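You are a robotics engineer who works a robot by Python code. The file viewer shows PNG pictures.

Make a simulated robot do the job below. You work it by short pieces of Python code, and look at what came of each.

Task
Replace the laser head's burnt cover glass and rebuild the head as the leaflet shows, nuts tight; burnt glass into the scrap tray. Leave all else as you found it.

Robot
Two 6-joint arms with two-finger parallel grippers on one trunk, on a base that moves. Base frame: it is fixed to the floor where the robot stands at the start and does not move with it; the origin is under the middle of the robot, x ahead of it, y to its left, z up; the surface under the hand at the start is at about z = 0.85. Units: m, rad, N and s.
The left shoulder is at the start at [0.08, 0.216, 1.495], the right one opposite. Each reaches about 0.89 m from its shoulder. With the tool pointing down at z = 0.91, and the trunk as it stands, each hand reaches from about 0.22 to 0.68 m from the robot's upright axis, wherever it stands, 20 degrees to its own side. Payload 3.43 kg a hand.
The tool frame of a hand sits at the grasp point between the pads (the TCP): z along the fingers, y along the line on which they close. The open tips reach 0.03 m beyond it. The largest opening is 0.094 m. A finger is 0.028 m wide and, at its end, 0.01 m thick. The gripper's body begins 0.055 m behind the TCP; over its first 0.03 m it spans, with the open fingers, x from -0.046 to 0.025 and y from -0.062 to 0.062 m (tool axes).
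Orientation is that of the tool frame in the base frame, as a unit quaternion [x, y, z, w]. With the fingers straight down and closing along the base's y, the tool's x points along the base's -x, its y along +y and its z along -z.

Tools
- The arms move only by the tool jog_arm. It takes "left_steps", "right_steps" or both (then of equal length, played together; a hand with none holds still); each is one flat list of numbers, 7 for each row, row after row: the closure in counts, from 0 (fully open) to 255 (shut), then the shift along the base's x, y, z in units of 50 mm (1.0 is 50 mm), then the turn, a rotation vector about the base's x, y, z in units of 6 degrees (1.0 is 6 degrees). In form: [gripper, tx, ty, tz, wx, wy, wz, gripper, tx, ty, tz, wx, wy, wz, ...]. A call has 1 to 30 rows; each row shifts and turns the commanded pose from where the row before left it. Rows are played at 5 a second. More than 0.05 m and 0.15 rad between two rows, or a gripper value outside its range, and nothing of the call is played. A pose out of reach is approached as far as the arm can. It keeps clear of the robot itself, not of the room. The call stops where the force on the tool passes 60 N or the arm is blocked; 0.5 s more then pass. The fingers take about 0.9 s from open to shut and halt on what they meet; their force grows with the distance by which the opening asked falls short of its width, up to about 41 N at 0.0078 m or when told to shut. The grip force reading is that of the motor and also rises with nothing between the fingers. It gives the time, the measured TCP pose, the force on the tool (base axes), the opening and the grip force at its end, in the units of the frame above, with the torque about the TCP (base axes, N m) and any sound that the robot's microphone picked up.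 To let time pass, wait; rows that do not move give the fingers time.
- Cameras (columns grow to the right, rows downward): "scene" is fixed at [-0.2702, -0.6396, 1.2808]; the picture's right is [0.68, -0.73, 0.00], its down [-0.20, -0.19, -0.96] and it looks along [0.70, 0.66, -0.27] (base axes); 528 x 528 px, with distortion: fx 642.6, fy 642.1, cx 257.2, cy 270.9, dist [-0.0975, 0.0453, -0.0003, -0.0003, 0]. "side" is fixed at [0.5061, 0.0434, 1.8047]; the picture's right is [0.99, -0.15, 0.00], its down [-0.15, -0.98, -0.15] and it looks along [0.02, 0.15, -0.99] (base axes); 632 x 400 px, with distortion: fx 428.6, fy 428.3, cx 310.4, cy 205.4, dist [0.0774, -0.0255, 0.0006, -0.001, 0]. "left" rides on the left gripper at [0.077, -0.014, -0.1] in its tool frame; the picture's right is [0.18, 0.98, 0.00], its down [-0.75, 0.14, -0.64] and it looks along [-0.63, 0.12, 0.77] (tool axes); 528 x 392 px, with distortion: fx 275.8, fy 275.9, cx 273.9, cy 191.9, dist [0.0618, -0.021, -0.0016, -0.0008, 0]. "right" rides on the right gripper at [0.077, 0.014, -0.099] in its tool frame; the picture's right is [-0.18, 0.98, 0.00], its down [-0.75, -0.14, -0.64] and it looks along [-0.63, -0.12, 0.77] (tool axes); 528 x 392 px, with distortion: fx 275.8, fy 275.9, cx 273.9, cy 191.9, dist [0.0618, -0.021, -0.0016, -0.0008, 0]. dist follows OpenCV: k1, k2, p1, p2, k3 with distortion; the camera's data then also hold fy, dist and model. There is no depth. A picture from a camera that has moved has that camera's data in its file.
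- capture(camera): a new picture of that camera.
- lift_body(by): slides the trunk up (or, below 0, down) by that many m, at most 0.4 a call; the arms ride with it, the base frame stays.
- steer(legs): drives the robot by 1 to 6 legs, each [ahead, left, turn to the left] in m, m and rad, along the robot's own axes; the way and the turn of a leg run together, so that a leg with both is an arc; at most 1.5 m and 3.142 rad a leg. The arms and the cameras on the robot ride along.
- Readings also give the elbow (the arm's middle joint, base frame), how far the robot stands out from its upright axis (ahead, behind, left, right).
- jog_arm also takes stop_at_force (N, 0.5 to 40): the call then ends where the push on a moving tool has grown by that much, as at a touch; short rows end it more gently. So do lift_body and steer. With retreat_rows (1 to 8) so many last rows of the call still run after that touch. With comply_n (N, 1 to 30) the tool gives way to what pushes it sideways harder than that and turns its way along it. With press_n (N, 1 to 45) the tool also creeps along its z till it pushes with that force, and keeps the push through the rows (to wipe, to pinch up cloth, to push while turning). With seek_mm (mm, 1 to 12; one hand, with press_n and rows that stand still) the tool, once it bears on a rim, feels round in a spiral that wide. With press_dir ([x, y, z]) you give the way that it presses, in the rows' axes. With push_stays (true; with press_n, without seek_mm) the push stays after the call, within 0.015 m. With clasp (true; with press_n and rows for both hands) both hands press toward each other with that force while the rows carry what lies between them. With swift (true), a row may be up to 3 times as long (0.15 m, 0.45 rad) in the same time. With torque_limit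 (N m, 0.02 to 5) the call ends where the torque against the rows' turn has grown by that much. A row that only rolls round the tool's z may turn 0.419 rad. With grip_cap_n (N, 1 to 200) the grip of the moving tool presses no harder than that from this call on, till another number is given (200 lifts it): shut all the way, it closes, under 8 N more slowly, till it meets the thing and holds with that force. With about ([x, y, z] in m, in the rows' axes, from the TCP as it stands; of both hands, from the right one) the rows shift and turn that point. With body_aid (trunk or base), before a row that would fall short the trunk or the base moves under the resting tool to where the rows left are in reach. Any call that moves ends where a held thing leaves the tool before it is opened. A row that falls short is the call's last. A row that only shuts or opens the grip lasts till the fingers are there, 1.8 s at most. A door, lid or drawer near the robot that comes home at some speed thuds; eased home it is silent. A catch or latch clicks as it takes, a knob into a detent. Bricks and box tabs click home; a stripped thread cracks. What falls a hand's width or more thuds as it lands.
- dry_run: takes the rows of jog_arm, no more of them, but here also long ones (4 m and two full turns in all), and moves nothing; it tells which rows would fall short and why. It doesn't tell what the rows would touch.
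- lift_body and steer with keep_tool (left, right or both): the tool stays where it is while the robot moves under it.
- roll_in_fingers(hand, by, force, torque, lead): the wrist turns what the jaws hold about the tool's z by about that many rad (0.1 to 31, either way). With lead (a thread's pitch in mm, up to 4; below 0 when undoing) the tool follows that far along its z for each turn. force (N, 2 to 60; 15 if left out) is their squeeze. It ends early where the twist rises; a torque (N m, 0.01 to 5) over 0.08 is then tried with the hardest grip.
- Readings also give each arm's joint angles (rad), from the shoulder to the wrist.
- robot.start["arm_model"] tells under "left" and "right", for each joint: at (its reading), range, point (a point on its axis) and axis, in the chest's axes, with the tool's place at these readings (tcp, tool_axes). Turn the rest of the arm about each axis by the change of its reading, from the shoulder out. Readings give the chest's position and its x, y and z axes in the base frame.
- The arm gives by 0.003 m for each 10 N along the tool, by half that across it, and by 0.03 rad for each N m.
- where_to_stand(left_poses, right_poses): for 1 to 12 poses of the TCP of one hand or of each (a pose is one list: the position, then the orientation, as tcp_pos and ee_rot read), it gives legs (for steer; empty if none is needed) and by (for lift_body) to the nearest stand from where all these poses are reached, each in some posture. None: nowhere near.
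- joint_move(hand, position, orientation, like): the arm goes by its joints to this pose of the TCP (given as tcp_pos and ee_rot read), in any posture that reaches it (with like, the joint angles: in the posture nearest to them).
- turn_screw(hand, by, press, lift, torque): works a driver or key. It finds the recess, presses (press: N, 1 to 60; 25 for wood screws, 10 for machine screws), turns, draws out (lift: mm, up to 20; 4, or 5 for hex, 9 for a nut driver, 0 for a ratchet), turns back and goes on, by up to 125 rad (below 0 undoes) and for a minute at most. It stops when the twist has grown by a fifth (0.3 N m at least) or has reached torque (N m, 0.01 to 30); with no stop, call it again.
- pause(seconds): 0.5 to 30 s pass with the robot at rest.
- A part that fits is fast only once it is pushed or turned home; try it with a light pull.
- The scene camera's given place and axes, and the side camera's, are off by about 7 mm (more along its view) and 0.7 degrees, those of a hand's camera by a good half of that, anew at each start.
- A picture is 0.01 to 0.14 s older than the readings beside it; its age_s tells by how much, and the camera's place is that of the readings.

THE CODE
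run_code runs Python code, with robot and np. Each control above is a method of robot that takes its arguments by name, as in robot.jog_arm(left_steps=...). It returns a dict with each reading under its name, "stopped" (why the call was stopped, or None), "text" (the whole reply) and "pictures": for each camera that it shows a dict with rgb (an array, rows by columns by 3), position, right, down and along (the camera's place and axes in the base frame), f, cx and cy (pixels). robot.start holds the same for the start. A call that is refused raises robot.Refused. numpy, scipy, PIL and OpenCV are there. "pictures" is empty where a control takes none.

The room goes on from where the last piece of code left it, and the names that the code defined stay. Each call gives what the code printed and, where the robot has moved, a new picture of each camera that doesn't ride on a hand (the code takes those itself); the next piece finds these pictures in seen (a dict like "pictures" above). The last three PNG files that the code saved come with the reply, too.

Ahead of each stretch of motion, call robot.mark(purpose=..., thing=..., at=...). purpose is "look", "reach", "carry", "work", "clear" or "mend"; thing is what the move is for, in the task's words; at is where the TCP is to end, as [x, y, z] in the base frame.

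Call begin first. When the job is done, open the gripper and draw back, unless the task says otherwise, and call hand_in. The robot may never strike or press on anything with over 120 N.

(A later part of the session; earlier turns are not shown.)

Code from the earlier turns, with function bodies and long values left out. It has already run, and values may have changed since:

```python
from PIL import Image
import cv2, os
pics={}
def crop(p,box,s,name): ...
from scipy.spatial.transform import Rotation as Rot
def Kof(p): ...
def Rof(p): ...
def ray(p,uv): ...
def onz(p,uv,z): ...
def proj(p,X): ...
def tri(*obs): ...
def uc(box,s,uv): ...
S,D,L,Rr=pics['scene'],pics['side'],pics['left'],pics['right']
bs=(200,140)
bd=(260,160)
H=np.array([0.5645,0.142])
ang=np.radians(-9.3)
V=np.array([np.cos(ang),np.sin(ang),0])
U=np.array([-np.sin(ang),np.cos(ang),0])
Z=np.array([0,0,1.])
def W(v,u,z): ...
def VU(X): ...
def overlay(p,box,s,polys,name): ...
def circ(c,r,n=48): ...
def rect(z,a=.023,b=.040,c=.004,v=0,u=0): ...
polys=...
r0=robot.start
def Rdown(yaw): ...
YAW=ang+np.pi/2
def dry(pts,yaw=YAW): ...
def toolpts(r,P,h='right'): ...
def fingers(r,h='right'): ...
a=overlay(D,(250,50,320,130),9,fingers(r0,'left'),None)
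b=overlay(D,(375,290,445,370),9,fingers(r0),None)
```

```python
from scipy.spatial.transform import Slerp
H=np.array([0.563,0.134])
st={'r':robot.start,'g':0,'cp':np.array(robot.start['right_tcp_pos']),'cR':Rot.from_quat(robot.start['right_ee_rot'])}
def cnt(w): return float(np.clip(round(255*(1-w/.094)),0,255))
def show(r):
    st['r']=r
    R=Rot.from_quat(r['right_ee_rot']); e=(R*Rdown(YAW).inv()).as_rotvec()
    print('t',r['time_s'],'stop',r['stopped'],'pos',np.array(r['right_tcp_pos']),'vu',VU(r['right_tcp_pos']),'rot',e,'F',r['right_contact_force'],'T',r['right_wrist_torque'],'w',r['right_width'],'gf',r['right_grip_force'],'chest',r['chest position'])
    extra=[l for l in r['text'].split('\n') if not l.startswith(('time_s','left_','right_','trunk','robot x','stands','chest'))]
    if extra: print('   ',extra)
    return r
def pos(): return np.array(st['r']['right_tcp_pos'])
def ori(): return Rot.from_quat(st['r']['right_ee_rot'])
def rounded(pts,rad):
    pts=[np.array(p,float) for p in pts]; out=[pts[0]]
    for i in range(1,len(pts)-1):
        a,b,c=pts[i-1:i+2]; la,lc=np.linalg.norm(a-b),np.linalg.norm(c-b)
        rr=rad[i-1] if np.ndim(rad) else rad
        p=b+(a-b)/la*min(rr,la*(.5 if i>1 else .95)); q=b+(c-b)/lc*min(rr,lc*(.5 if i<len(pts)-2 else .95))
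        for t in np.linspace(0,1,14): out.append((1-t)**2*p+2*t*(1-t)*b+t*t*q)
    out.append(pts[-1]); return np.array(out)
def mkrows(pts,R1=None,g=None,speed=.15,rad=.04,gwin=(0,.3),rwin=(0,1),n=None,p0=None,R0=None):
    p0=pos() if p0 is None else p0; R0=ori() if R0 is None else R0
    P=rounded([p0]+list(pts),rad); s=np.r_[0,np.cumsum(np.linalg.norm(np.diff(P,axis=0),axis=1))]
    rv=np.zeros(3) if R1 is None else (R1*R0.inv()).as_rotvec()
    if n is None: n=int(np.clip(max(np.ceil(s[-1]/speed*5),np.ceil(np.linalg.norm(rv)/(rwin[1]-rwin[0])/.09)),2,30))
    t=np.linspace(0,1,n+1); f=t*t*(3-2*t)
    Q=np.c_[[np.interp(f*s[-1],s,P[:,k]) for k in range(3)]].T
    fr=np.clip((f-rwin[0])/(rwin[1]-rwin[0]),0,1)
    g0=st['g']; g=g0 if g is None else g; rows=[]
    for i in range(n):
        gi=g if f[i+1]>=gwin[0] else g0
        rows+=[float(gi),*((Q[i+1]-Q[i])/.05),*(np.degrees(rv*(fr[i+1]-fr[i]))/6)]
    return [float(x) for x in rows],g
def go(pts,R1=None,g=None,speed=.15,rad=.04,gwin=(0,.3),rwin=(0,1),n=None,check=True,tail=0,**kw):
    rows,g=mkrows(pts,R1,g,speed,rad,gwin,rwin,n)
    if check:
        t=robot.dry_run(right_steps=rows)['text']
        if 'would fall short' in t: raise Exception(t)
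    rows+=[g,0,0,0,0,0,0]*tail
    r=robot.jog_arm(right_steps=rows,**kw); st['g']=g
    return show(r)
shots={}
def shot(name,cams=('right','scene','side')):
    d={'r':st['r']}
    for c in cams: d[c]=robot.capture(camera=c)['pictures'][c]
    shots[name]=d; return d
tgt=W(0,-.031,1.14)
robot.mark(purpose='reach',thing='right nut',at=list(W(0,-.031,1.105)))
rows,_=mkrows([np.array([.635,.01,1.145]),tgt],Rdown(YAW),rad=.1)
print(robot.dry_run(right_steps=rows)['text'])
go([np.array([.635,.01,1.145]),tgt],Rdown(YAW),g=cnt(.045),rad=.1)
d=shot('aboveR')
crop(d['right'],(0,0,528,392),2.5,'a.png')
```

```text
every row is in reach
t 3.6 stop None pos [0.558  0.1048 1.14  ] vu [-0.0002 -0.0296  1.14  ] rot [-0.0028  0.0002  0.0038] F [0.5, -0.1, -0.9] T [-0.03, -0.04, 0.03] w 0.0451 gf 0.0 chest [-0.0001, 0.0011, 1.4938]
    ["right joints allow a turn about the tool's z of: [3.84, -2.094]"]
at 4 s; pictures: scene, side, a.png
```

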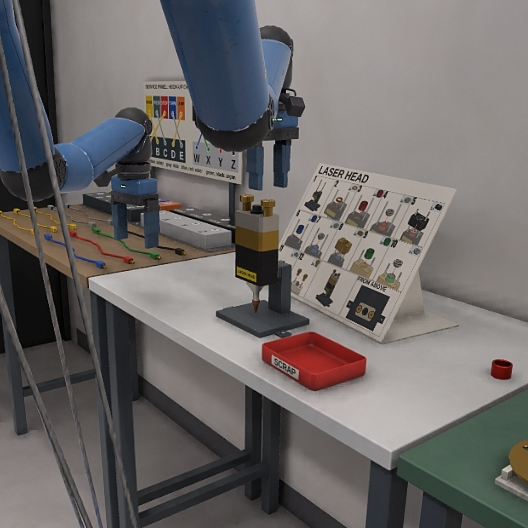

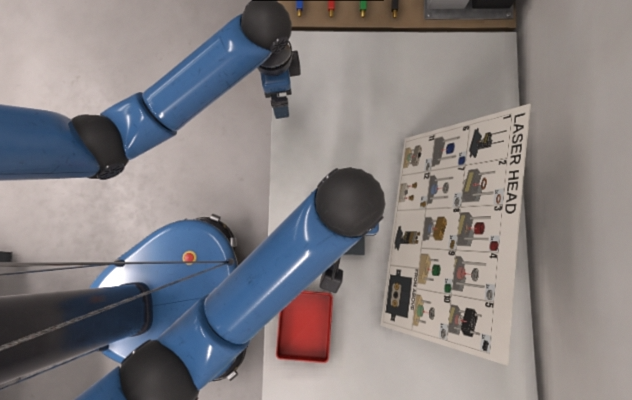

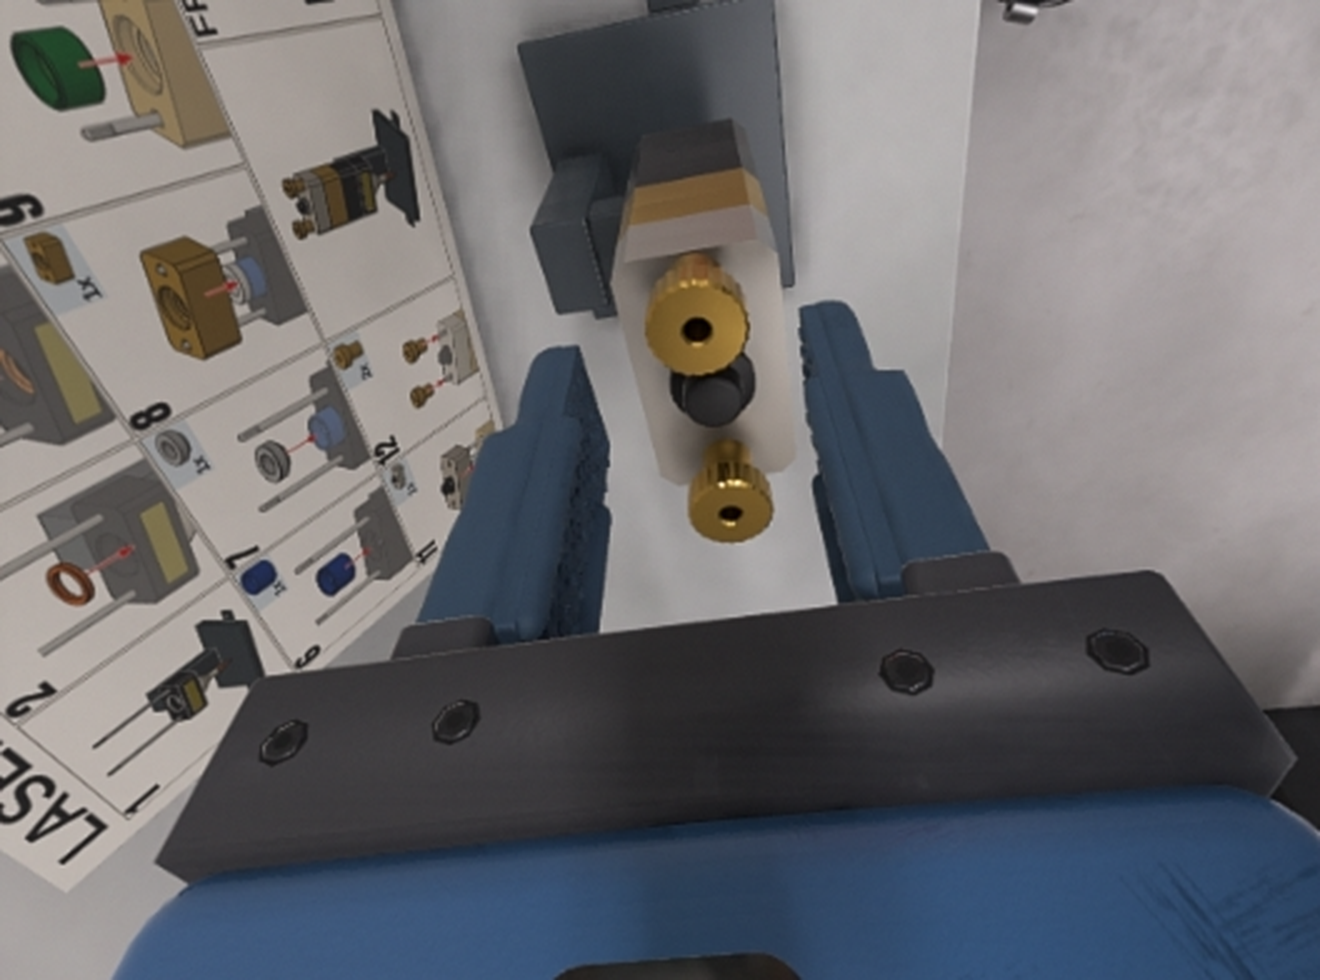

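```python
d=shots['aboveR']
def gam(p,g=.6): 
    q=dict(p); q['rgb']=(255*(p['rgb']/255.)**g).astype(np.uint8); return q
crop(gam(d['right'],.75),(190,70,370,230),7,'a.png')
a=overlay(d['scene'],(225,150,305,250),9,fingers(d['r']),None);b=overlay(gam(d['scene'],.8),(225,150,305,250),9,[],None)
Image.fromarray(np.hstack([a,b])).save('b.png')
a=overlay(gam(Rr),(130,130,220,240),8,[],None);b=overlay(gam(Rr),(350,95,440,205),8,[],None)
Image.fromarray(np.hstack([a,b])).save('c.png')
print({k:v for k,v in d['right'].items() if k!='rgb'})
```

```text
{'position': array([0.5318, 0.0312, 1.2392]), 'right': array([-0.9422,  0.3353, -0.003 ]), 'down': array([0.2558, 0.7244, 0.6401]), 'along': array([ 0.2168,  0.6023, -0.7683]), 'f': 275.8, 'cx': 273.9, 'cy': 191.9, 'fy': 275.9, 'dist': array([ 0.0618, -0.021 , -0.0016, -0.0008,  0.    ]), 'model': 'radial', 'age_s': 0.044}
at 4 s; pictures: a.png, b.png, c.png
```

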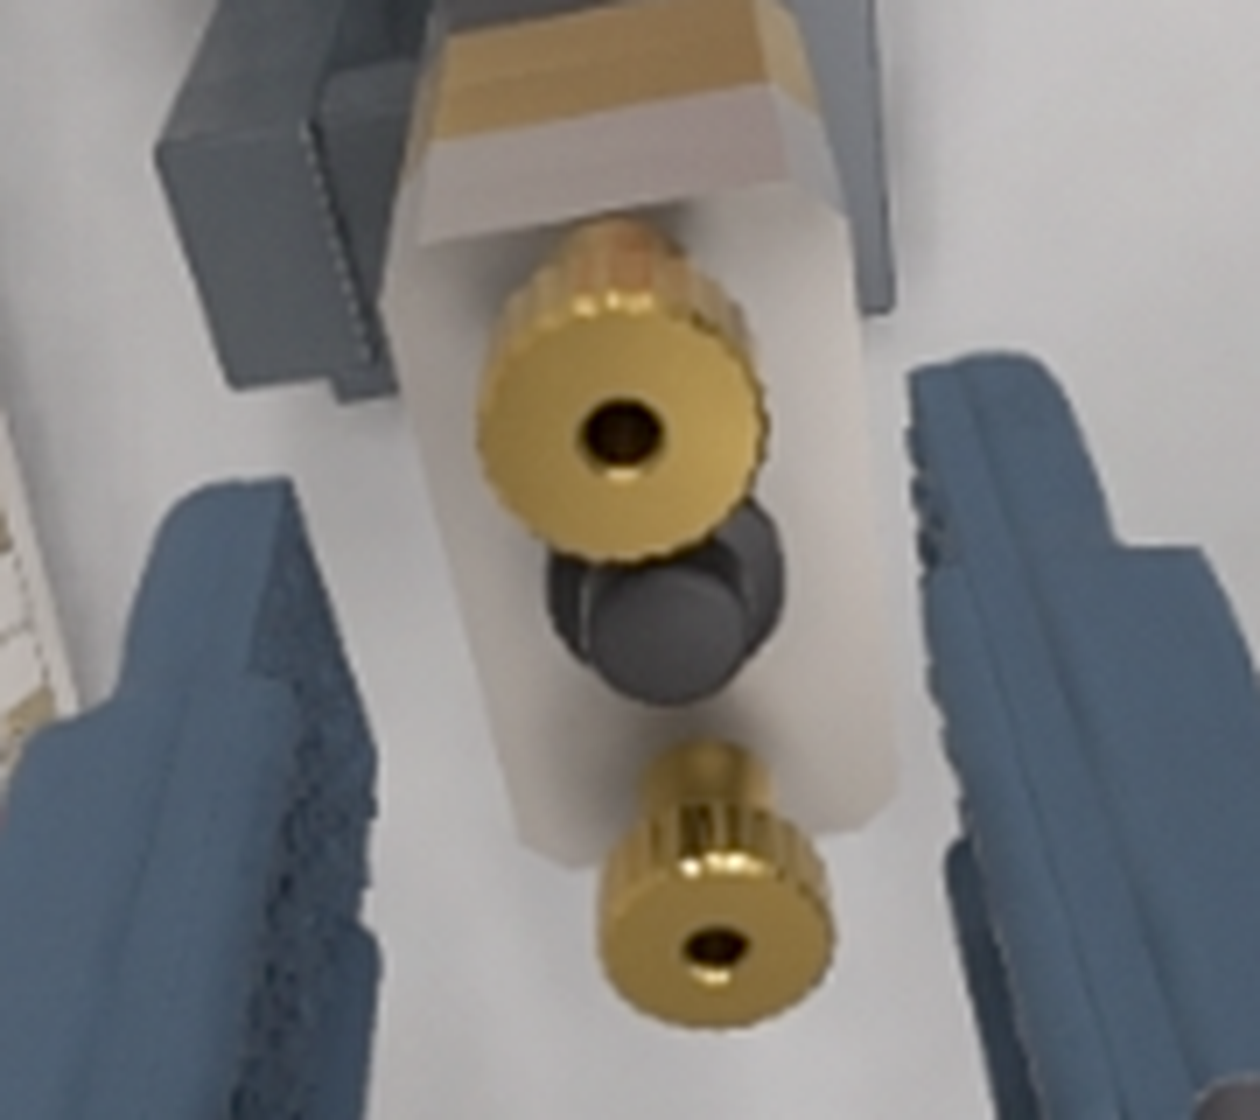

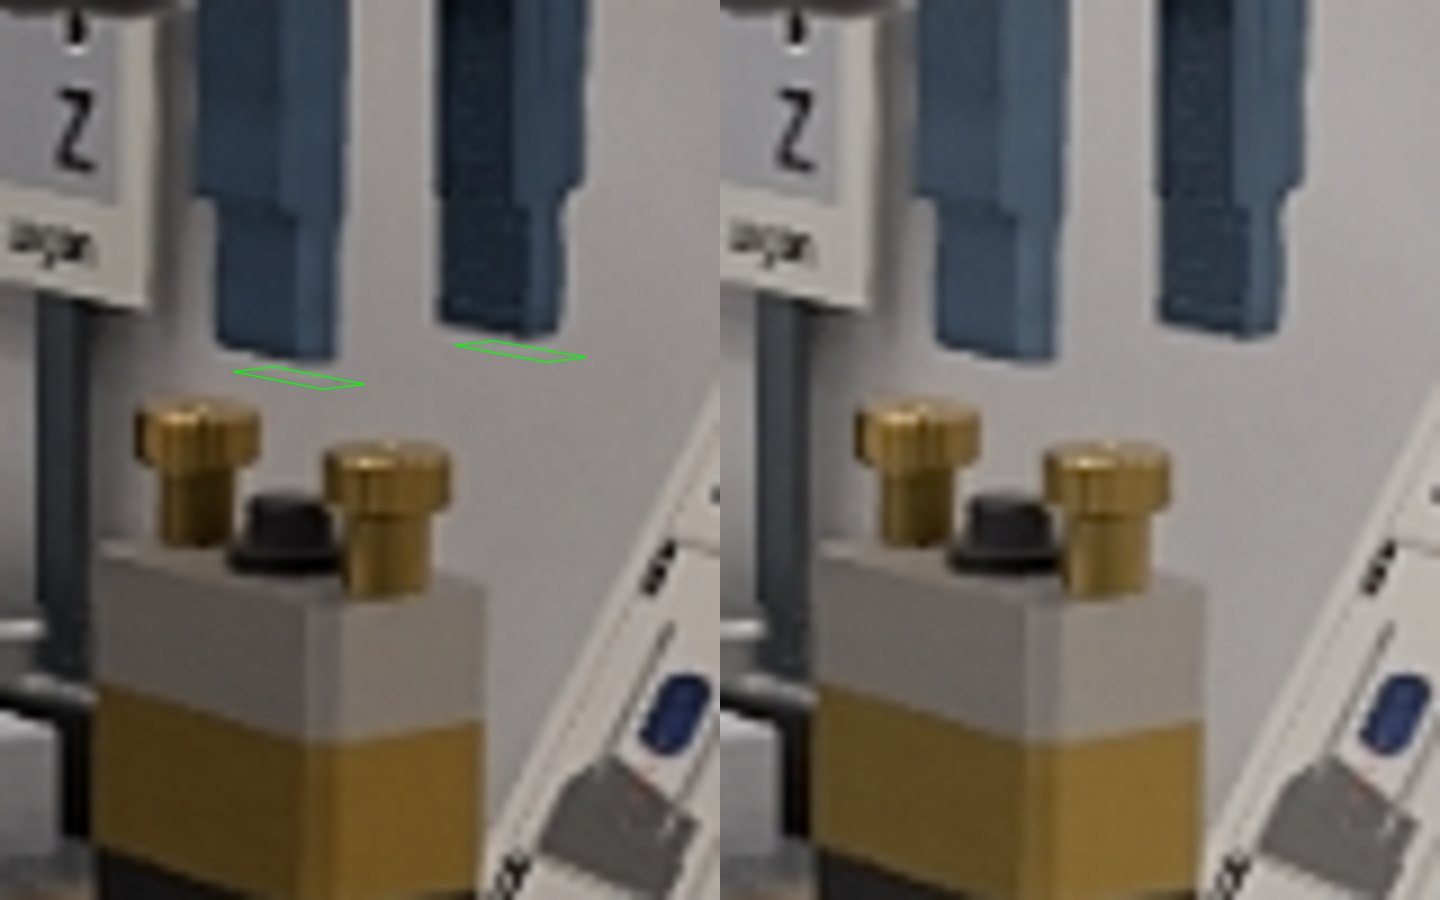

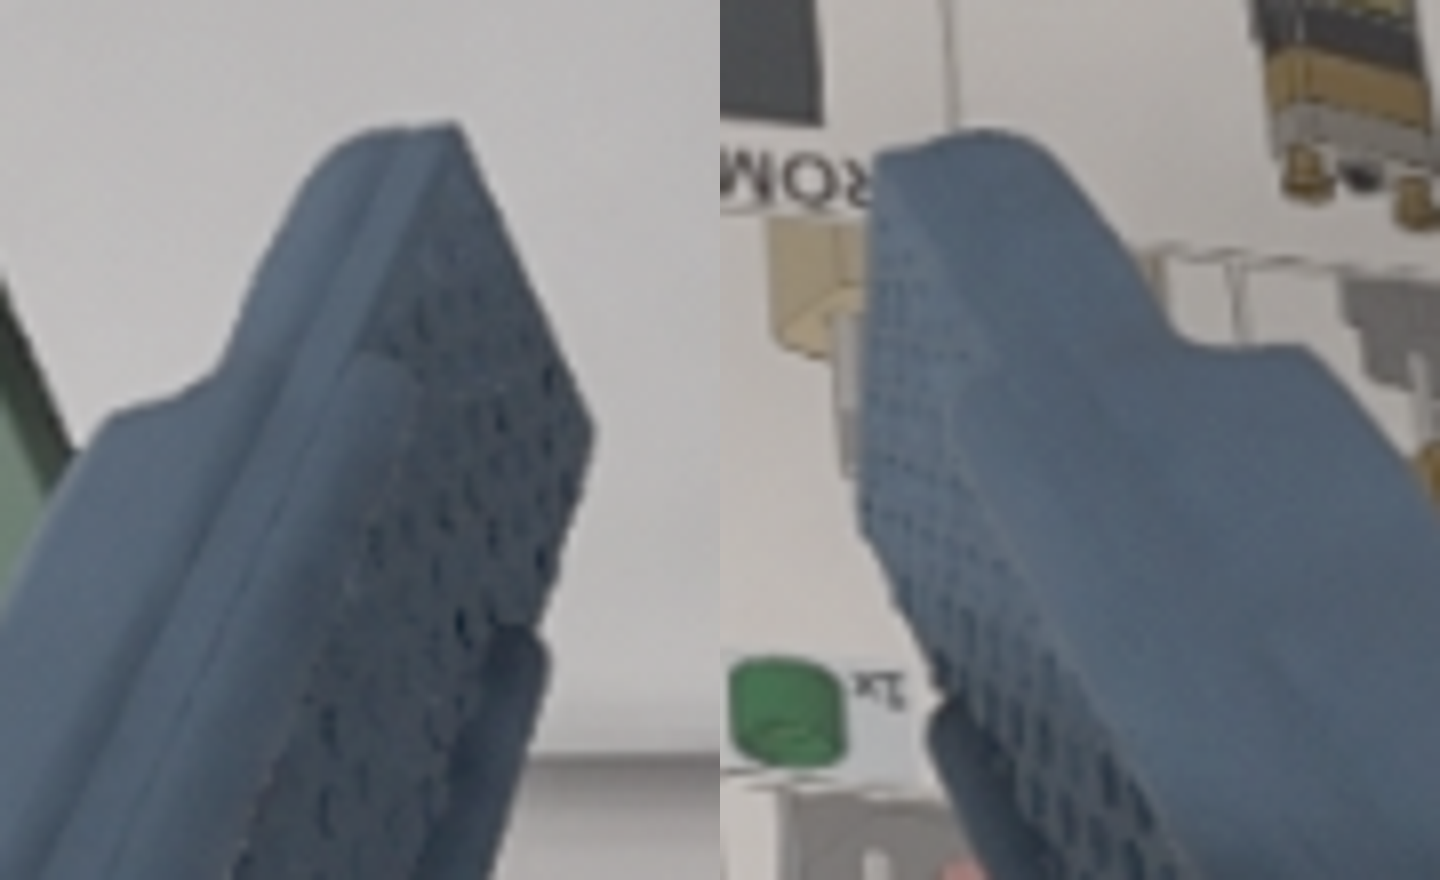

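```python
from scipy.optimize import least_squares
A=shots['aboveR']; shots['start']={'r':r0,'scene':S,'side':D,'right':Rr}
def corr(p,r,cam,x):
    q=dict(p); R=Rof(p)
    q['position']=np.array(p['position'])+R.T@x[:3]
    R2=(R.T@Rot.from_rotvec(x[3:6]).as_matrix()).T
    q['right'],q['down'],q['along']=R2; return q
c7=lambda uv:uc((190,70),7,uv); c25=lambda uv:uc((0,0),2.5,uv)
# tool obs: shot,cam,hand,side(y sign),xsign,yextra,dz,uv,sigma
tobs=[('start','right','right',-1,1,0,0,uc((130,130),8,(456,121)),.4),('start','right','right',-1,-1,0,0,uc((130,130),8,(596,427)),.5),
('start','right','right',1,1,0,0,uc((350,95),8,(154,153)),.4),('start','right','right',1,-1,0,0,uc((350,95),8,(137,522)),.6),
('aboveR','right','right',-1,1,0,0,c7((291,477)),.4),('aboveR','right','right',-1,-1,0,0,c7((378,757)),.8),('aboveR','right','right',1,1,0,0,c7((908,372)),.4),
('aboveR','scene','right',1,0,.005,0,uc((225,150),9,(277,351)),.4),('aboveR','scene','right',-1,0,.005,0,uc((225,150),9,(499,328)),.4),
('start','scene','right',1,0,.005,0,uc((335,110),6,(163,522)),.5),('start','scene','right',-1,0,.005,0,uc((335,110),6,(493,570)),.5),
('start','scene','left',1,0,.005,0,uc((85,155),6,(215,498)),.5),('start','scene','left',-1,0,.005,0,uc((85,155),6,(400,549)),.5),
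('start','side','left',-1,0,.009,-.002,uc((250,50),9,(292,609)),.7)]
pobs={'nutR':[('aboveR','right',c7((622,437)),.3),('aboveR','scene',uc((225,150),9,(388,452)),.3),('start','side',uc(bd,5,(383,333)),.3)],
'nutL':[('aboveR','right',c7((716,951)),.3),('aboveR','scene',uc((225,150),9,(198,409)),.3),('start','side',uc(bd,5,(384,152)),.3)],
'knob':[('aboveR','right',c7((667,640)),.6),('aboveR','scene',uc((225,150),9,(289,498)),.5),('start','side',uc(bd,5,(381,249)),.5)],
'pfr':[('aboveR','right',c25((520,47)),.6),('start','scene',uc(bs,4,(437,716)),.6),('start','side',uc(bd,5,(524,470)),.6)],
'pnl':[('aboveR','right',c7((892,311)),.6),('start','scene',uc(bs,4,(65,685)),.6),('start','side',uc(bd,5,(257,160)),.6)],
'pfl':[('aboveR','right',c7((337,402)),.6),('start','side',uc(bd,5,(523,163)),.6)],
'pnr':[('start','scene',uc(bs,4,(237,772)),.6),('start','side',uc(bd,5,(252,469)),.6)],
'l1':[('start','right',(479.1,132.4),.6),('aboveR','right',c25((327,343)),.6)],
'l2':[('start','right',(467.4,74.4),.6),('aboveR','right',c25((453,277)),.6)],
'l3':[('start','right',(375.1,64.4),.6),('aboveR','right',c25((380,15)),.6)],
'ltl':[('aboveR','right',c25((67,891)),.7),('aboveR','scene',(319,163),.8),('start','side',(530.5,104),.8)],
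'ltr':[('start','scene',uc(bs,4,(1027,197)),.6),('start','side',(508,365),.8)],
'lbr':[('start','scene',uc(bs,4,(727,812)),.8),('start','side',uc(bd,5,(603,828)),.8),('start','right',(273.6,46.6),.7)],
'glass':[('start','scene',(502.3,363),.7),('start','right',uc((50,80),3,(218,56)),.5)]}
names=list(pobs)
def cam(sn,c,x): 
    i={'scene':0,'side':6,'right':12}[c]; return corr(shots[sn][c],None,c,x[i:i+6])
def res(x):
    out=[]
    for i,(sp,sr) in zip((0,6,12),((.005,.008),(.005,.008),(.0025,.0045))):
        out+=list(x[i:i+3]/np.array([sp,sp,sp*1.5]))+list(x[i+3:i+6]/sr)
    a,tz=x[18:20]; out+=[(a-.012)/.002,(tz-.03)/.0005]
    for sn,c,h,sy,sx,ye,dz,uv,sg in tobs:
        r=shots[sn]['r']; X=toolpts(r,[(sx*a,sy*(r[h+'_width']/2+ye),tz+dz)],h)
        out+=list((proj(cam(sn,c,x),X)[0]-uv)/sg)
    for k,n in enumerate(names):
        for sn,c,uv,sg in pobs[n]: out+=list((proj(cam(sn,c,x),x[20+3*k:23+3*k])[0]-uv)/sg)
    return np.array(out)
def solve():
    global names
    names=list(pobs)
    x0=np.r_[np.zeros(18),.012,.03,np.concatenate([tri(*[(shots[sn][c],uv) for sn,c,uv,_ in pobs[n]])[0] for n in names])]
    s=least_squares(res,x0,x_scale=.001,loss='soft_l1',f_scale=2); sd=np.sqrt(np.diag(np.linalg.inv(s.jac.T@s.jac)))
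    print(s.x[:18].reshape(3,6),s.x[18:20],'\n',sd[:18].reshape(3,6)); print(np.round(s.fun,1))
    for k,n in enumerate(names): print(n,s.x[20+3*k:23+3*k],VU(s.x[20+3*k:23+3*k]),sd[20+3*k:23+3*k])
    return s.x
X=solve()
```

```text
[[-0.0014  0.0007 -0.0087 -0.0055  0.0066 -0.0111]
 [ 0.0007  0.0033 -0.0014 -0.0058 -0.0017 -0.004 ]
 [-0.0034 -0.002  -0.0005 -0.0042  0.0021  0.0024]] [0.0133 0.03  ] 
 [[0.0033 0.0035 0.0024 0.003  0.0027 0.0021]
 [0.0025 0.0027 0.0027 0.0034 0.0033 0.0032]
 [0.0004 0.0005 0.0007 0.0027 0.0025 0.0014]]
[-0.3  0.1 -1.2 -0.7  0.8 -1.4  0.1  0.7 -0.2 -0.7 -0.2 -0.5 -1.3 -0.8 -0.1 -0.9  0.5  0.5  0.6 -0.1 -2.3  0.1 -1.6  1.1 -2.6 -0.4 -1.3 -1.8  4.6 -0.2  2.7
  0.   2.1  0.2 -0.4 -1.2 -0.9 -1.4  0.9 -0.3 -0.1  0.3  0.3  0.9 -0.1  1.  -0.7 -0.2 -0.1  0.1 -0.1  0.1 -0.3  0.2  0.4  0.3  0.4  0.5  0.6  0.3  0.4  0.1
  0.6  0.2  0.3 -0.1 -0.7  0.2 -0.6  0.2 -0.8  0.5  0.6 -0.5  0.1 -0.1  0.9 -0.7  0.3  0.   0.4  0.1  0.5  0.  -0.4 -0.4  0.1  0.6  0.5 -0.4  0.1  0.3  0.3
 -0.2  0.   0.1  0.1 -0.1 -0.3 -0.4  0.1 -0.6 -0.5 -0.7  0.3 -0.1 -0.2 -0.2  0.3  0.   0.3  0.8  0.5 -0.2 -1.2  0.6 -0.4  0.6]
nutR [0.5586 0.1046 1.0868] [ 0.0004 -0.0297  1.0868] [0.0003 0.0004 0.0008]
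nutL [0.5689 0.1658 1.0863] [0.0007 0.0323 1.0863] [0.0003 0.0006 0.0008]
knob [0.5638 0.1349 1.0728] [0.0007 0.001  1.0728] [0.0005 0.0007 0.0011]
pfr [0.6263 0.0564 0.858 ] [ 0.075  -0.0663  0.858 ] [0.0009 0.0008 0.0016]
pnl [0.5328 0.2113 0.8583] [-0.0423  0.0714  0.8583] [0.0009 0.0011 0.0016]
pfl [0.6498 0.1918 0.8581] [0.0763 0.071  0.8581] [0.0019 0.0024 0.0063]
pnr [0.5089 0.0749 0.8579] [-0.0439 -0.0671  0.8579] [0.0014 0.0013 0.0016]
l1 [0.7653 0.1333 0.9191] [0.1997 0.032  0.9191] [0.0029 0.002  0.0036]
l2 [0.722  0.1459 0.8441] [0.155  0.0374 0.8441] [0.0029 0.0026 0.0054]
l3 [0.6836 0.0255 0.8466] [ 0.1365 -0.0876  0.8466] [0.0021 0.0009 0.0047]
ltl [0.9062 0.2593 1.1123] [0.3184 0.1791 1.1123] [0.0023 0.0016 0.0015]
ltr [ 0.7816 -0.1427  1.1125] [ 0.2604 -0.2378  1.1125] [0.0018 0.0012 0.0014]
lbr [ 0.6368 -0.0994  0.8512] [ 0.1105 -0.2184  0.8512] [0.001  0.0008 0.0019]
glass [ 0.6583 -0.3065  0.869 ] [ 0.1652 -0.4193  0.869 ] [0.0011 0.0011 0.0016]
at 4 s; pictures: none, as the robot has not moved
```

```python
H=np.array([0.5638,0.1352])
robot.mark(purpose='reach',thing='right nut',at=[0.5586,0.1046,1.107])
go([np.array([0.5586,0.1046,1.107])],Rdown(YAW),speed=.05)
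d=shot('atR')
def C(d,c): 
    i={'scene':0,'side':6,'right':12}[c]; return corr(d[c],None,c,X[i:i+6])
def look(d,polys=[],hb=(190,70,370,250),sb=(220,165,310,285),name='a.png',g=.8,fing=True):
    f=fingers(d['r'])[:2] if fing else []
    a=overlay(gam(C(d,'right'),g),hb,900/(hb[3]-hb[1]),f+polys,None);b=overlay(gam(C(d,'scene'),g),sb,900/(sb[3]-sb[1]),f+polys,None)
    h=min(len(a),len(b)); Image.fromarray(np.hstack([a[:h],b[:h]])).save(name)
look(d,[circ([0.5586,0.1046,1.0868],.013),circ([0.5689,0.1658,1.0863],.013)])
```

```text
t 4.7 stop None pos [0.5585 0.1044 1.1067] vu [-0.0003 -0.0313  1.1067] rot [ 0.0026 -0.003  -0.0019] F [0.2, 0.9, -0.4] T [0.03, 0.02, -0.01] w 0.0451 gf 0.0 chest [-0.0, 0.0013, 1.4938]
    ["right joints allow a turn about the tool's z of: [3.665, -2.094]"]
at 5 s; pictures: scene, side, a.png
```

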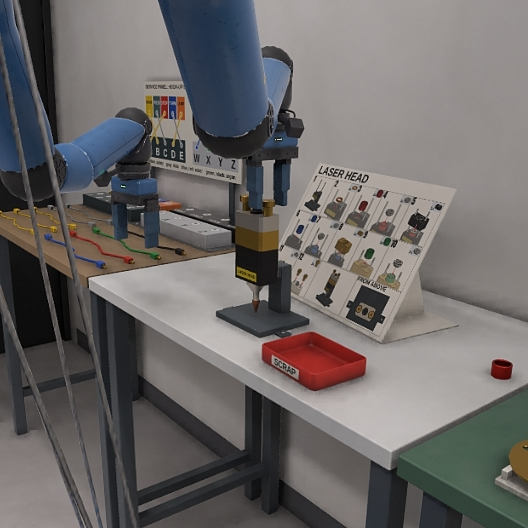

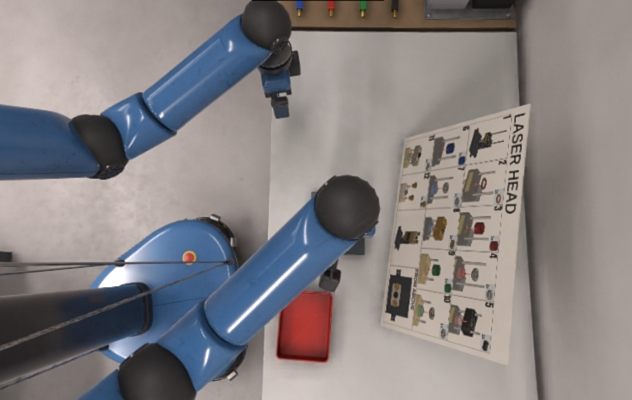

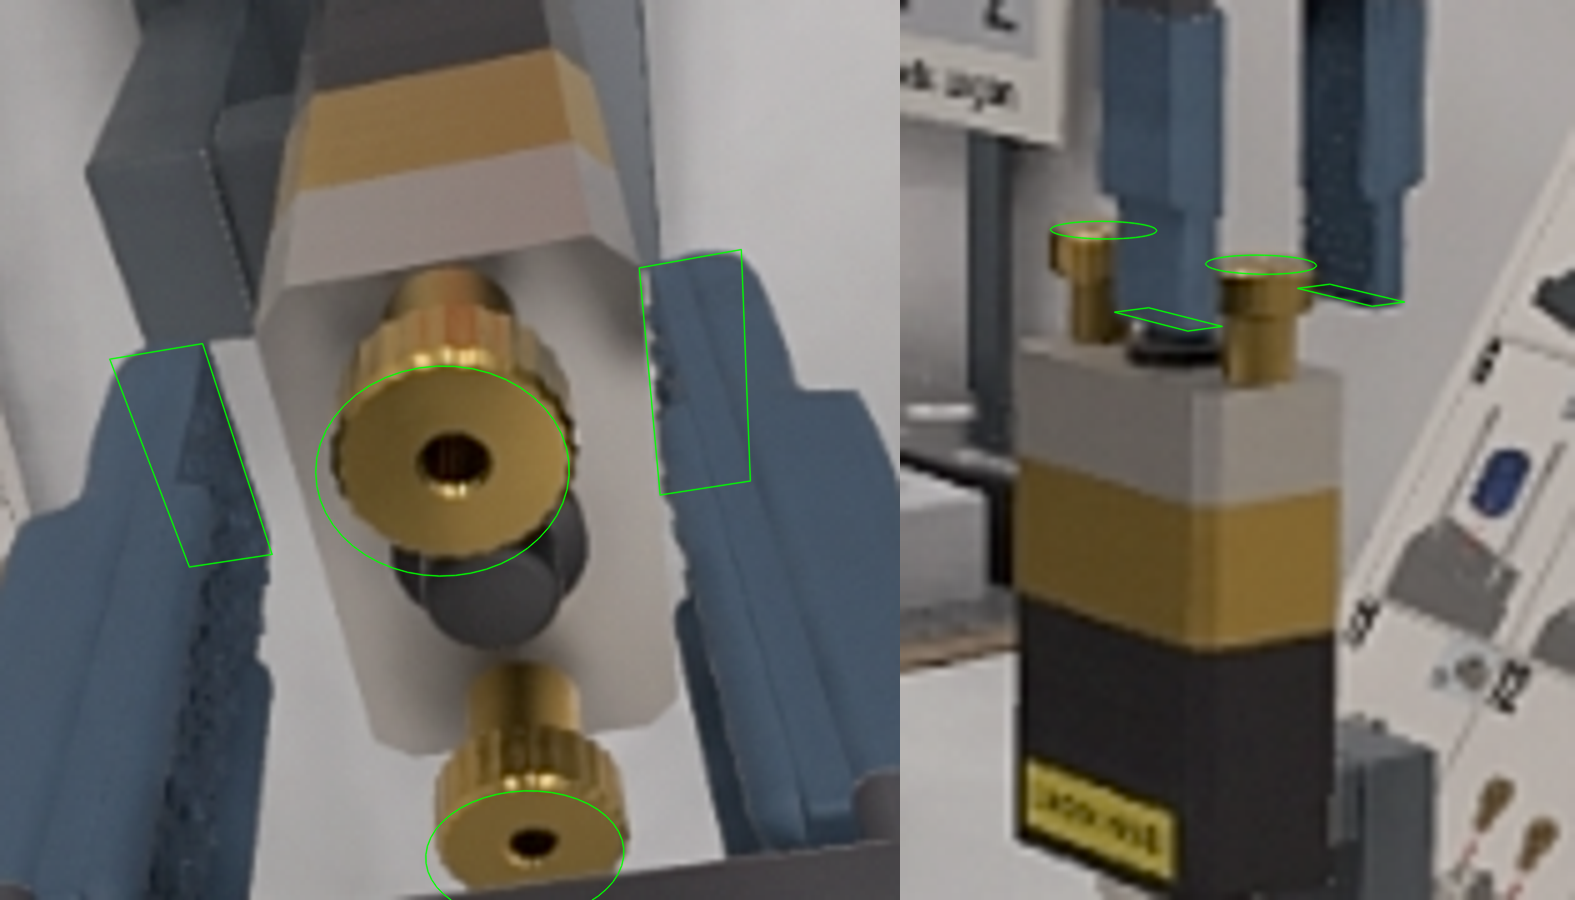

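```python
robot.mark(purpose='work',thing='right nut',at=[0.5586,0.1046,1.109])
def grip(g,n=1,**kw):
    r=robot.jog_arm(right_steps=[g,0,0,0,0,0,0]*n,**kw); st['g']=g; return show(r)
r=grip(255,grip_cap_n=25)
d=shot('gripR');look(d,[circ([0.5586,0.1046,1.0868],.013)],name='a.png')
if np.linalg.norm(r['right_contact_force'])<12:
    r=show(robot.roll_in_fingers(hand='right',by=-12.5,force=25,torque=1.0,lead=-1.0))
    d=shot('rollR1');look(d,[circ([0.5586,0.1046,1.0868],.013)],name='b.png')
```

```text
t 6.2 stop None pos [0.5575 0.105  1.1069] vu [-0.0013 -0.0308  1.1069] rot [ 0.0013 -0.0015 -0.0019] F [-0.5, -1.3, 0.3] T [-0.04, -0.01, 0.04] w 0.025 gf 24.1 chest [0.0004, 0.0005, 1.495]
    ["right joints allow a turn about the tool's z of: [3.665, -2.094]"]
t 40.3 stop None pos [0.5581 0.1044 1.112 ] vu [-0.0006 -0.0313  1.112 ] rot [ 0.0059  0.0024 -0.0731] F [0.5, 0.4, 0.0] T [0.01, 0.0, 0.03] w 0.0391 gf 0.1 chest [0.0009, 0.0005, 1.4951]
    ['fingers rolled: -12.497', 'strokes: 6']
at 40 s; pictures: scene, side, a.png, b.png
```

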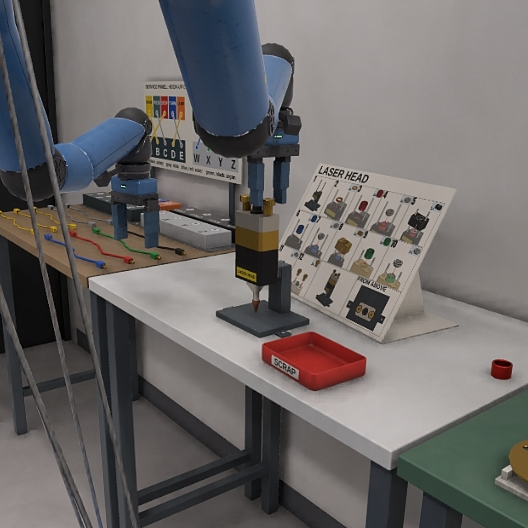

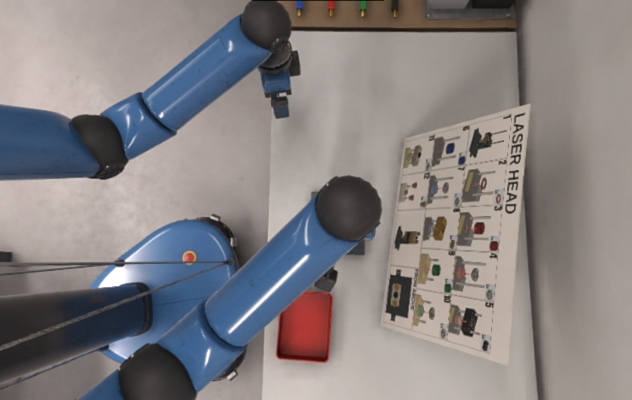

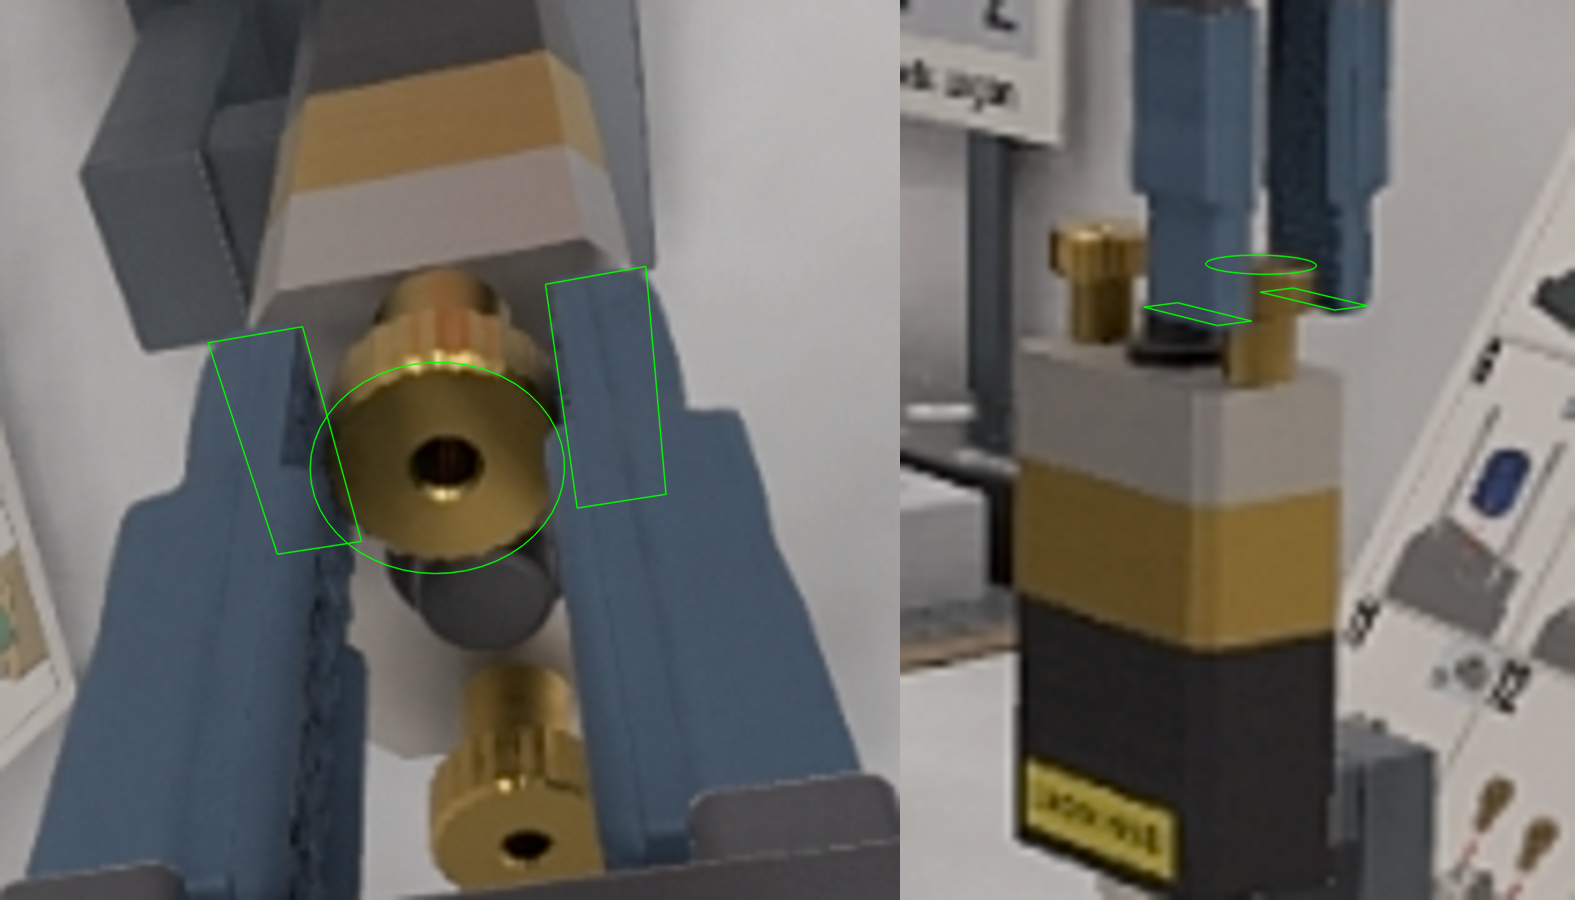

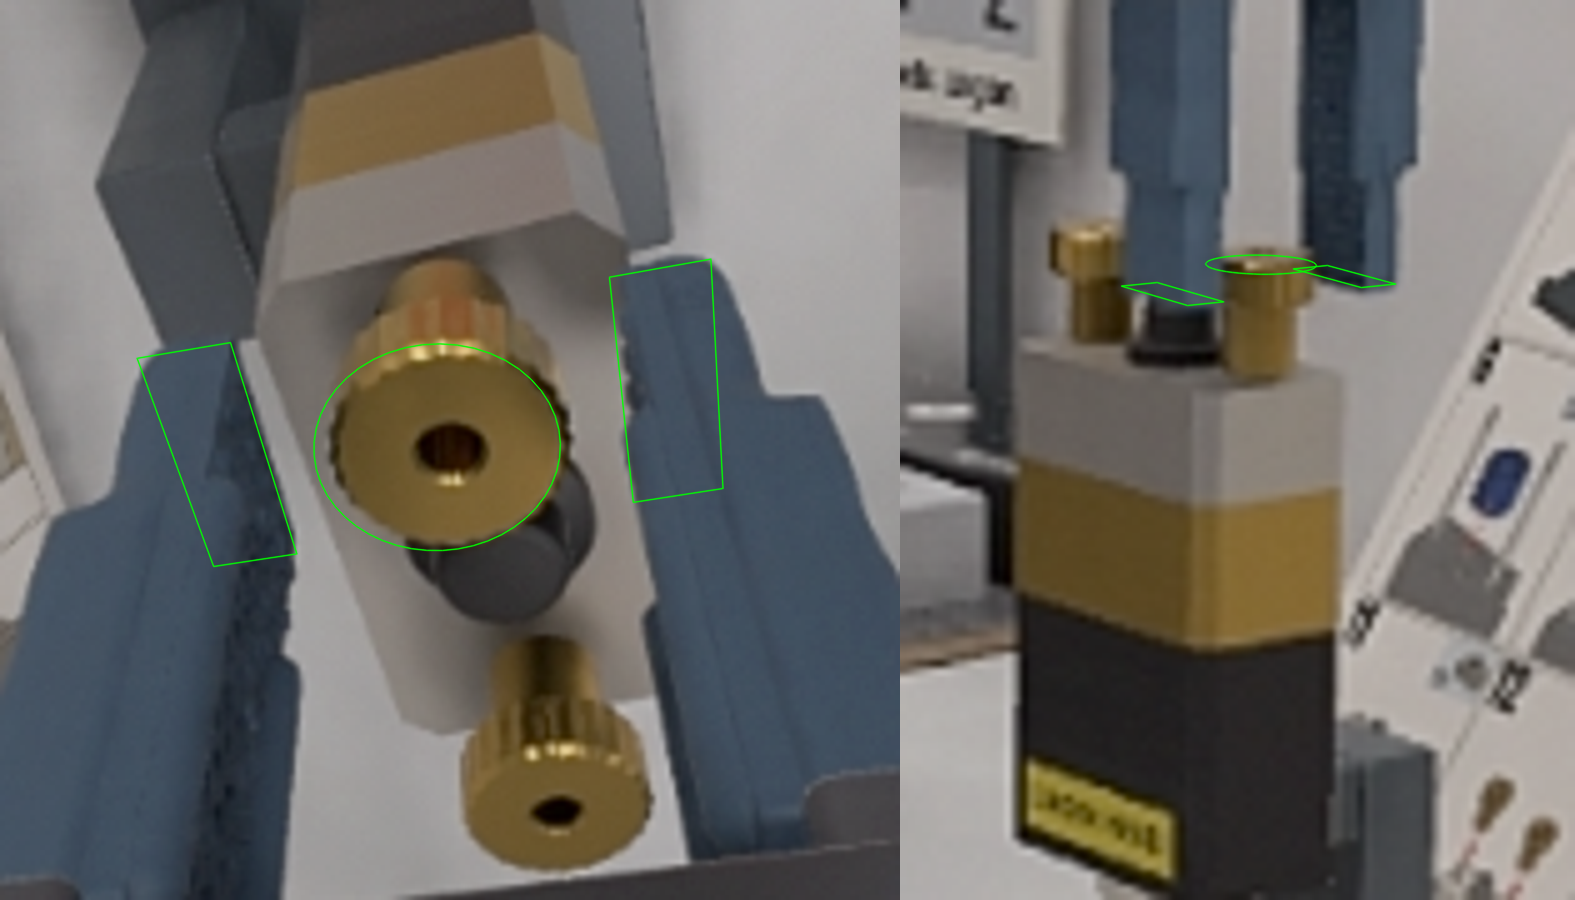

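```python
def shift(pa,pb,box):
    a=cv2.cvtColor(pa['rgb'],cv2.COLOR_RGB2LAB)[...,2].astype(np.float32); b=cv2.cvtColor(pb['rgb'],cv2.COLOR_RGB2LAB)[...,2].astype(np.float32)
    x0,y0,x1,y1=box; best=[]
    for dy in np.arange(-8,8,.05):
        w=cv2.warpAffine(b,np.float32([[1,0,0],[0,1,dy]]),a.shape[::-1],flags=cv2.INTER_CUBIC)
        e=(w-a)[y0:y1,x0:x1]; best.append((e.var(),dy))
    return min(best)
print('rise px',shift(shots['aboveR']['scene'],shots['rollR1']['scene'],(265,194,271,221)))
robot.mark(purpose='work',thing='right nut',at=[0.558,0.1045,1.114])
go([pos()+[0,0,-.003]],Rdown(YAW),g=cnt(.036),n=2,check=False)
r=show(robot.roll_in_fingers(hand='right',by=-31,force=20,torque=0.5,lead=-1.0))
d=shot('rollR2');look(d,[circ([0.5586,0.1046,1.0868],.013)],name='b.png')
print('rise px',shift(shots['aboveR']['scene'],d['scene'],(265,207,271,221)))
```

```text
rise px (np.float32(5.0968213), np.float64(0.8999999999999684))
t 41.2 stop None pos [0.5579 0.1046 1.1069] vu [-0.0009 -0.0312  1.1069] rot [ 0.0013 -0.0015  0.001 ] F [-0.4, -0.3, 0.0] T [0.04, -0.01, 0.01] w 0.0363 gf 0.0 chest [0.0007, -0.0002, 1.4949]
    ["right joints allow a turn about the tool's z of: [3.84, -2.094]"]
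t 75.7 stop it has come off its thread and is still held pos [0.5578 0.1041 1.1143] vu [-0.0009 -0.0317  1.1143] rot [0.0075 0.0123 1.7471] F [-0.7, 0.1, -0.5] T [0.05, 0.04, 0.01] w 0.0254 gf 17.6 chest [0.0007, -0.0002, 1.4949]
    ['fingers rolled: -14.312', 'strokes: 6', 'stopped: it has come off its thread and is still held']
rise px (np.float32(25.489906), np.float64(3.8999999999999577))
at 76 s; pictures: scene, side, b.png
```

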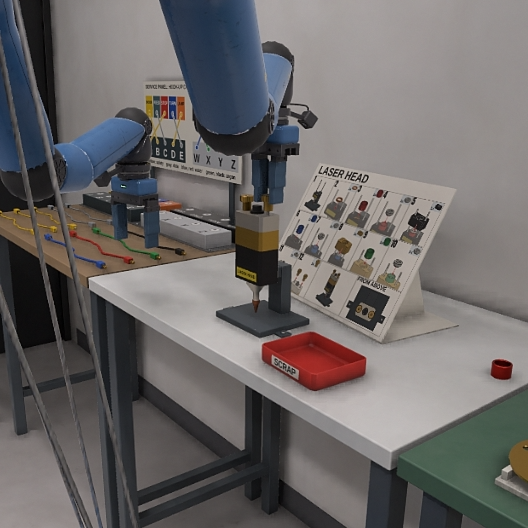

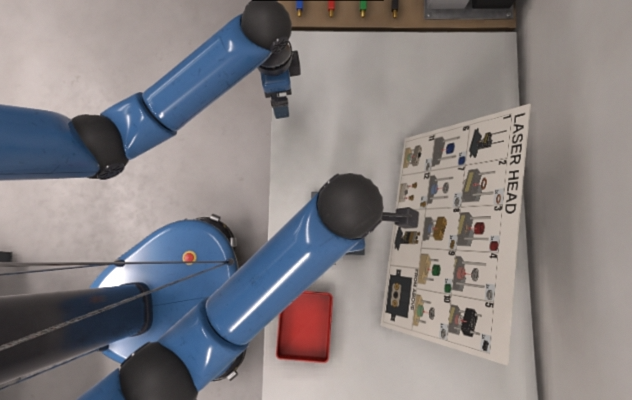

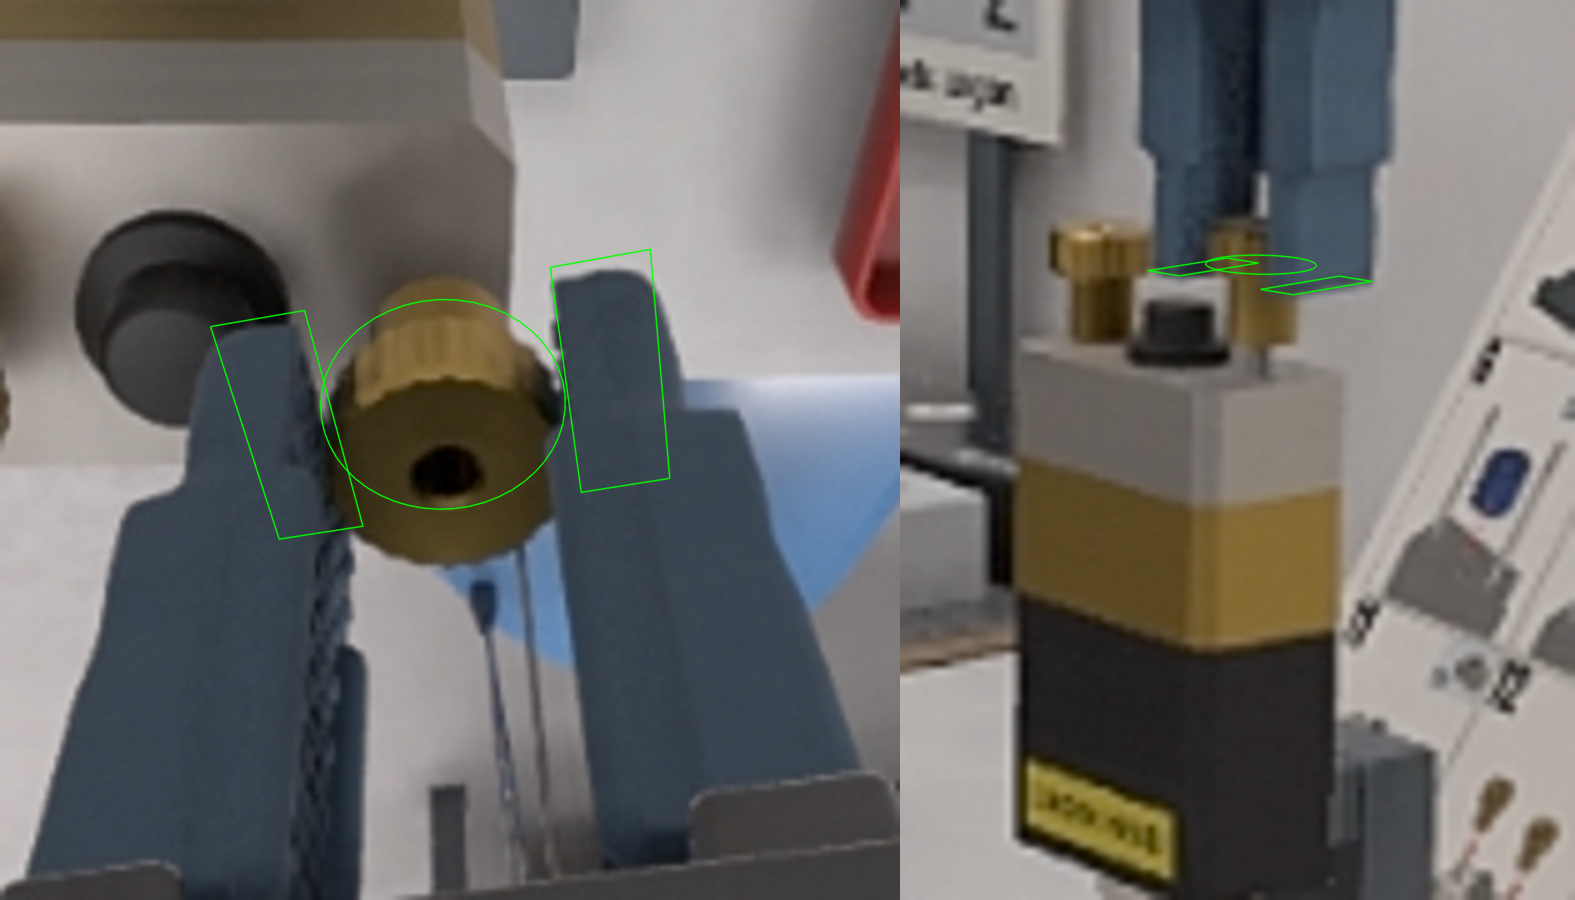

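```python
def shot(name,cams=('scene','side','right')):
    d={}
    for c in cams:
        r=robot.capture(camera=c); d[c]=r['pictures'][c]
    d['r']=r if 'right_tcp_pos' in r else st['r']
    shots[name]=d; return d
d=shot('offR'); print(robot.capture(camera='right').keys())
def campose(d):
    p=d['right']; Rc=Rof(p).T
    Rt=Rc@RTC.T; return np.array(p['position'])-Rt@PTC, Rot.from_matrix(Rt)
Rt0=Rot.from_quat(A['r']['right_ee_rot']).as_matrix(); RTC=Rt0.T@Rof(A['right']).T; PTC=Rt0.T@(A['right']['position']-np.array(A['r']['right_tcp_pos']))
for k in shots: print(k,campose(shots[k])[0],shots[k]['r']['right_tcp_pos'],(campose(shots[k])[1]*Rdown(YAW).inv()).as_rotvec())
spot={'nutR':(.05,-.215),'nutL':(.05,-.17),'spacer':(.05,-.265),'cap':(-.09,-.36),'gold':(-.01,-.36),'black':(.07,-.36)}
v,u=spot['nutR']
robot.mark(purpose='carry',thing='right nut',at=list(W(v,u,.898)))
p=pos()
yawnow=(ori()*Rdown(YAW).inv()).as_rotvec()[2]
go([p+[0,0,.024]],speed=.04,check=False)
d=shot('liftR');look(d,name='a.png')
```

```text
dict_keys(['stopped', 'text', 'taken', 'pictures'])
aboveR [0.558  0.1048 1.14  ] [0.558, 0.1048, 1.14] [-0.0028  0.0002  0.0038]
start [ 0.6309 -0.0957  1.1336] [0.6307, -0.097, 1.1333] [ 0.0019  0.0004 -1.4105]
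atR [0.5571 0.1043 1.106 ] [0.5585, 0.1044, 1.1067] [ 0.0016 -0.0021 -0.0053]
gripR [0.5568 0.105  1.1058] [0.5575, 0.105, 1.1069] [ 0.0023  0.0006 -0.0054]
rollR1 [0.5567 0.1041 1.1109] [0.5581, 0.1044, 1.112] [ 0.008   0.0052 -0.0748]
rollR2 [0.5571 0.104  1.1149] [0.5578, 0.1041, 1.1143] [0.0058 0.0144 1.7439]
offR [0.5571 0.104  1.1149] [0.5578, 0.1041, 1.1143] [0.0058 0.0144 1.7439]
t 76.8 stop None pos [0.5577 0.105  1.1402] vu [-0.0011 -0.0308  1.1402] rot [0.0075 0.0123 1.7471] F [-0.3, 0.0, -0.6] T [-0.01, 0.0, -0.01] w 0.0364 gf 0.0 chest [0.0007, -0.0001, 1.4949]
    ["right joints allow a turn about the tool's z of: [5.585, -0.349]"]
at 77 s; pictures: scene, side, a.png
```

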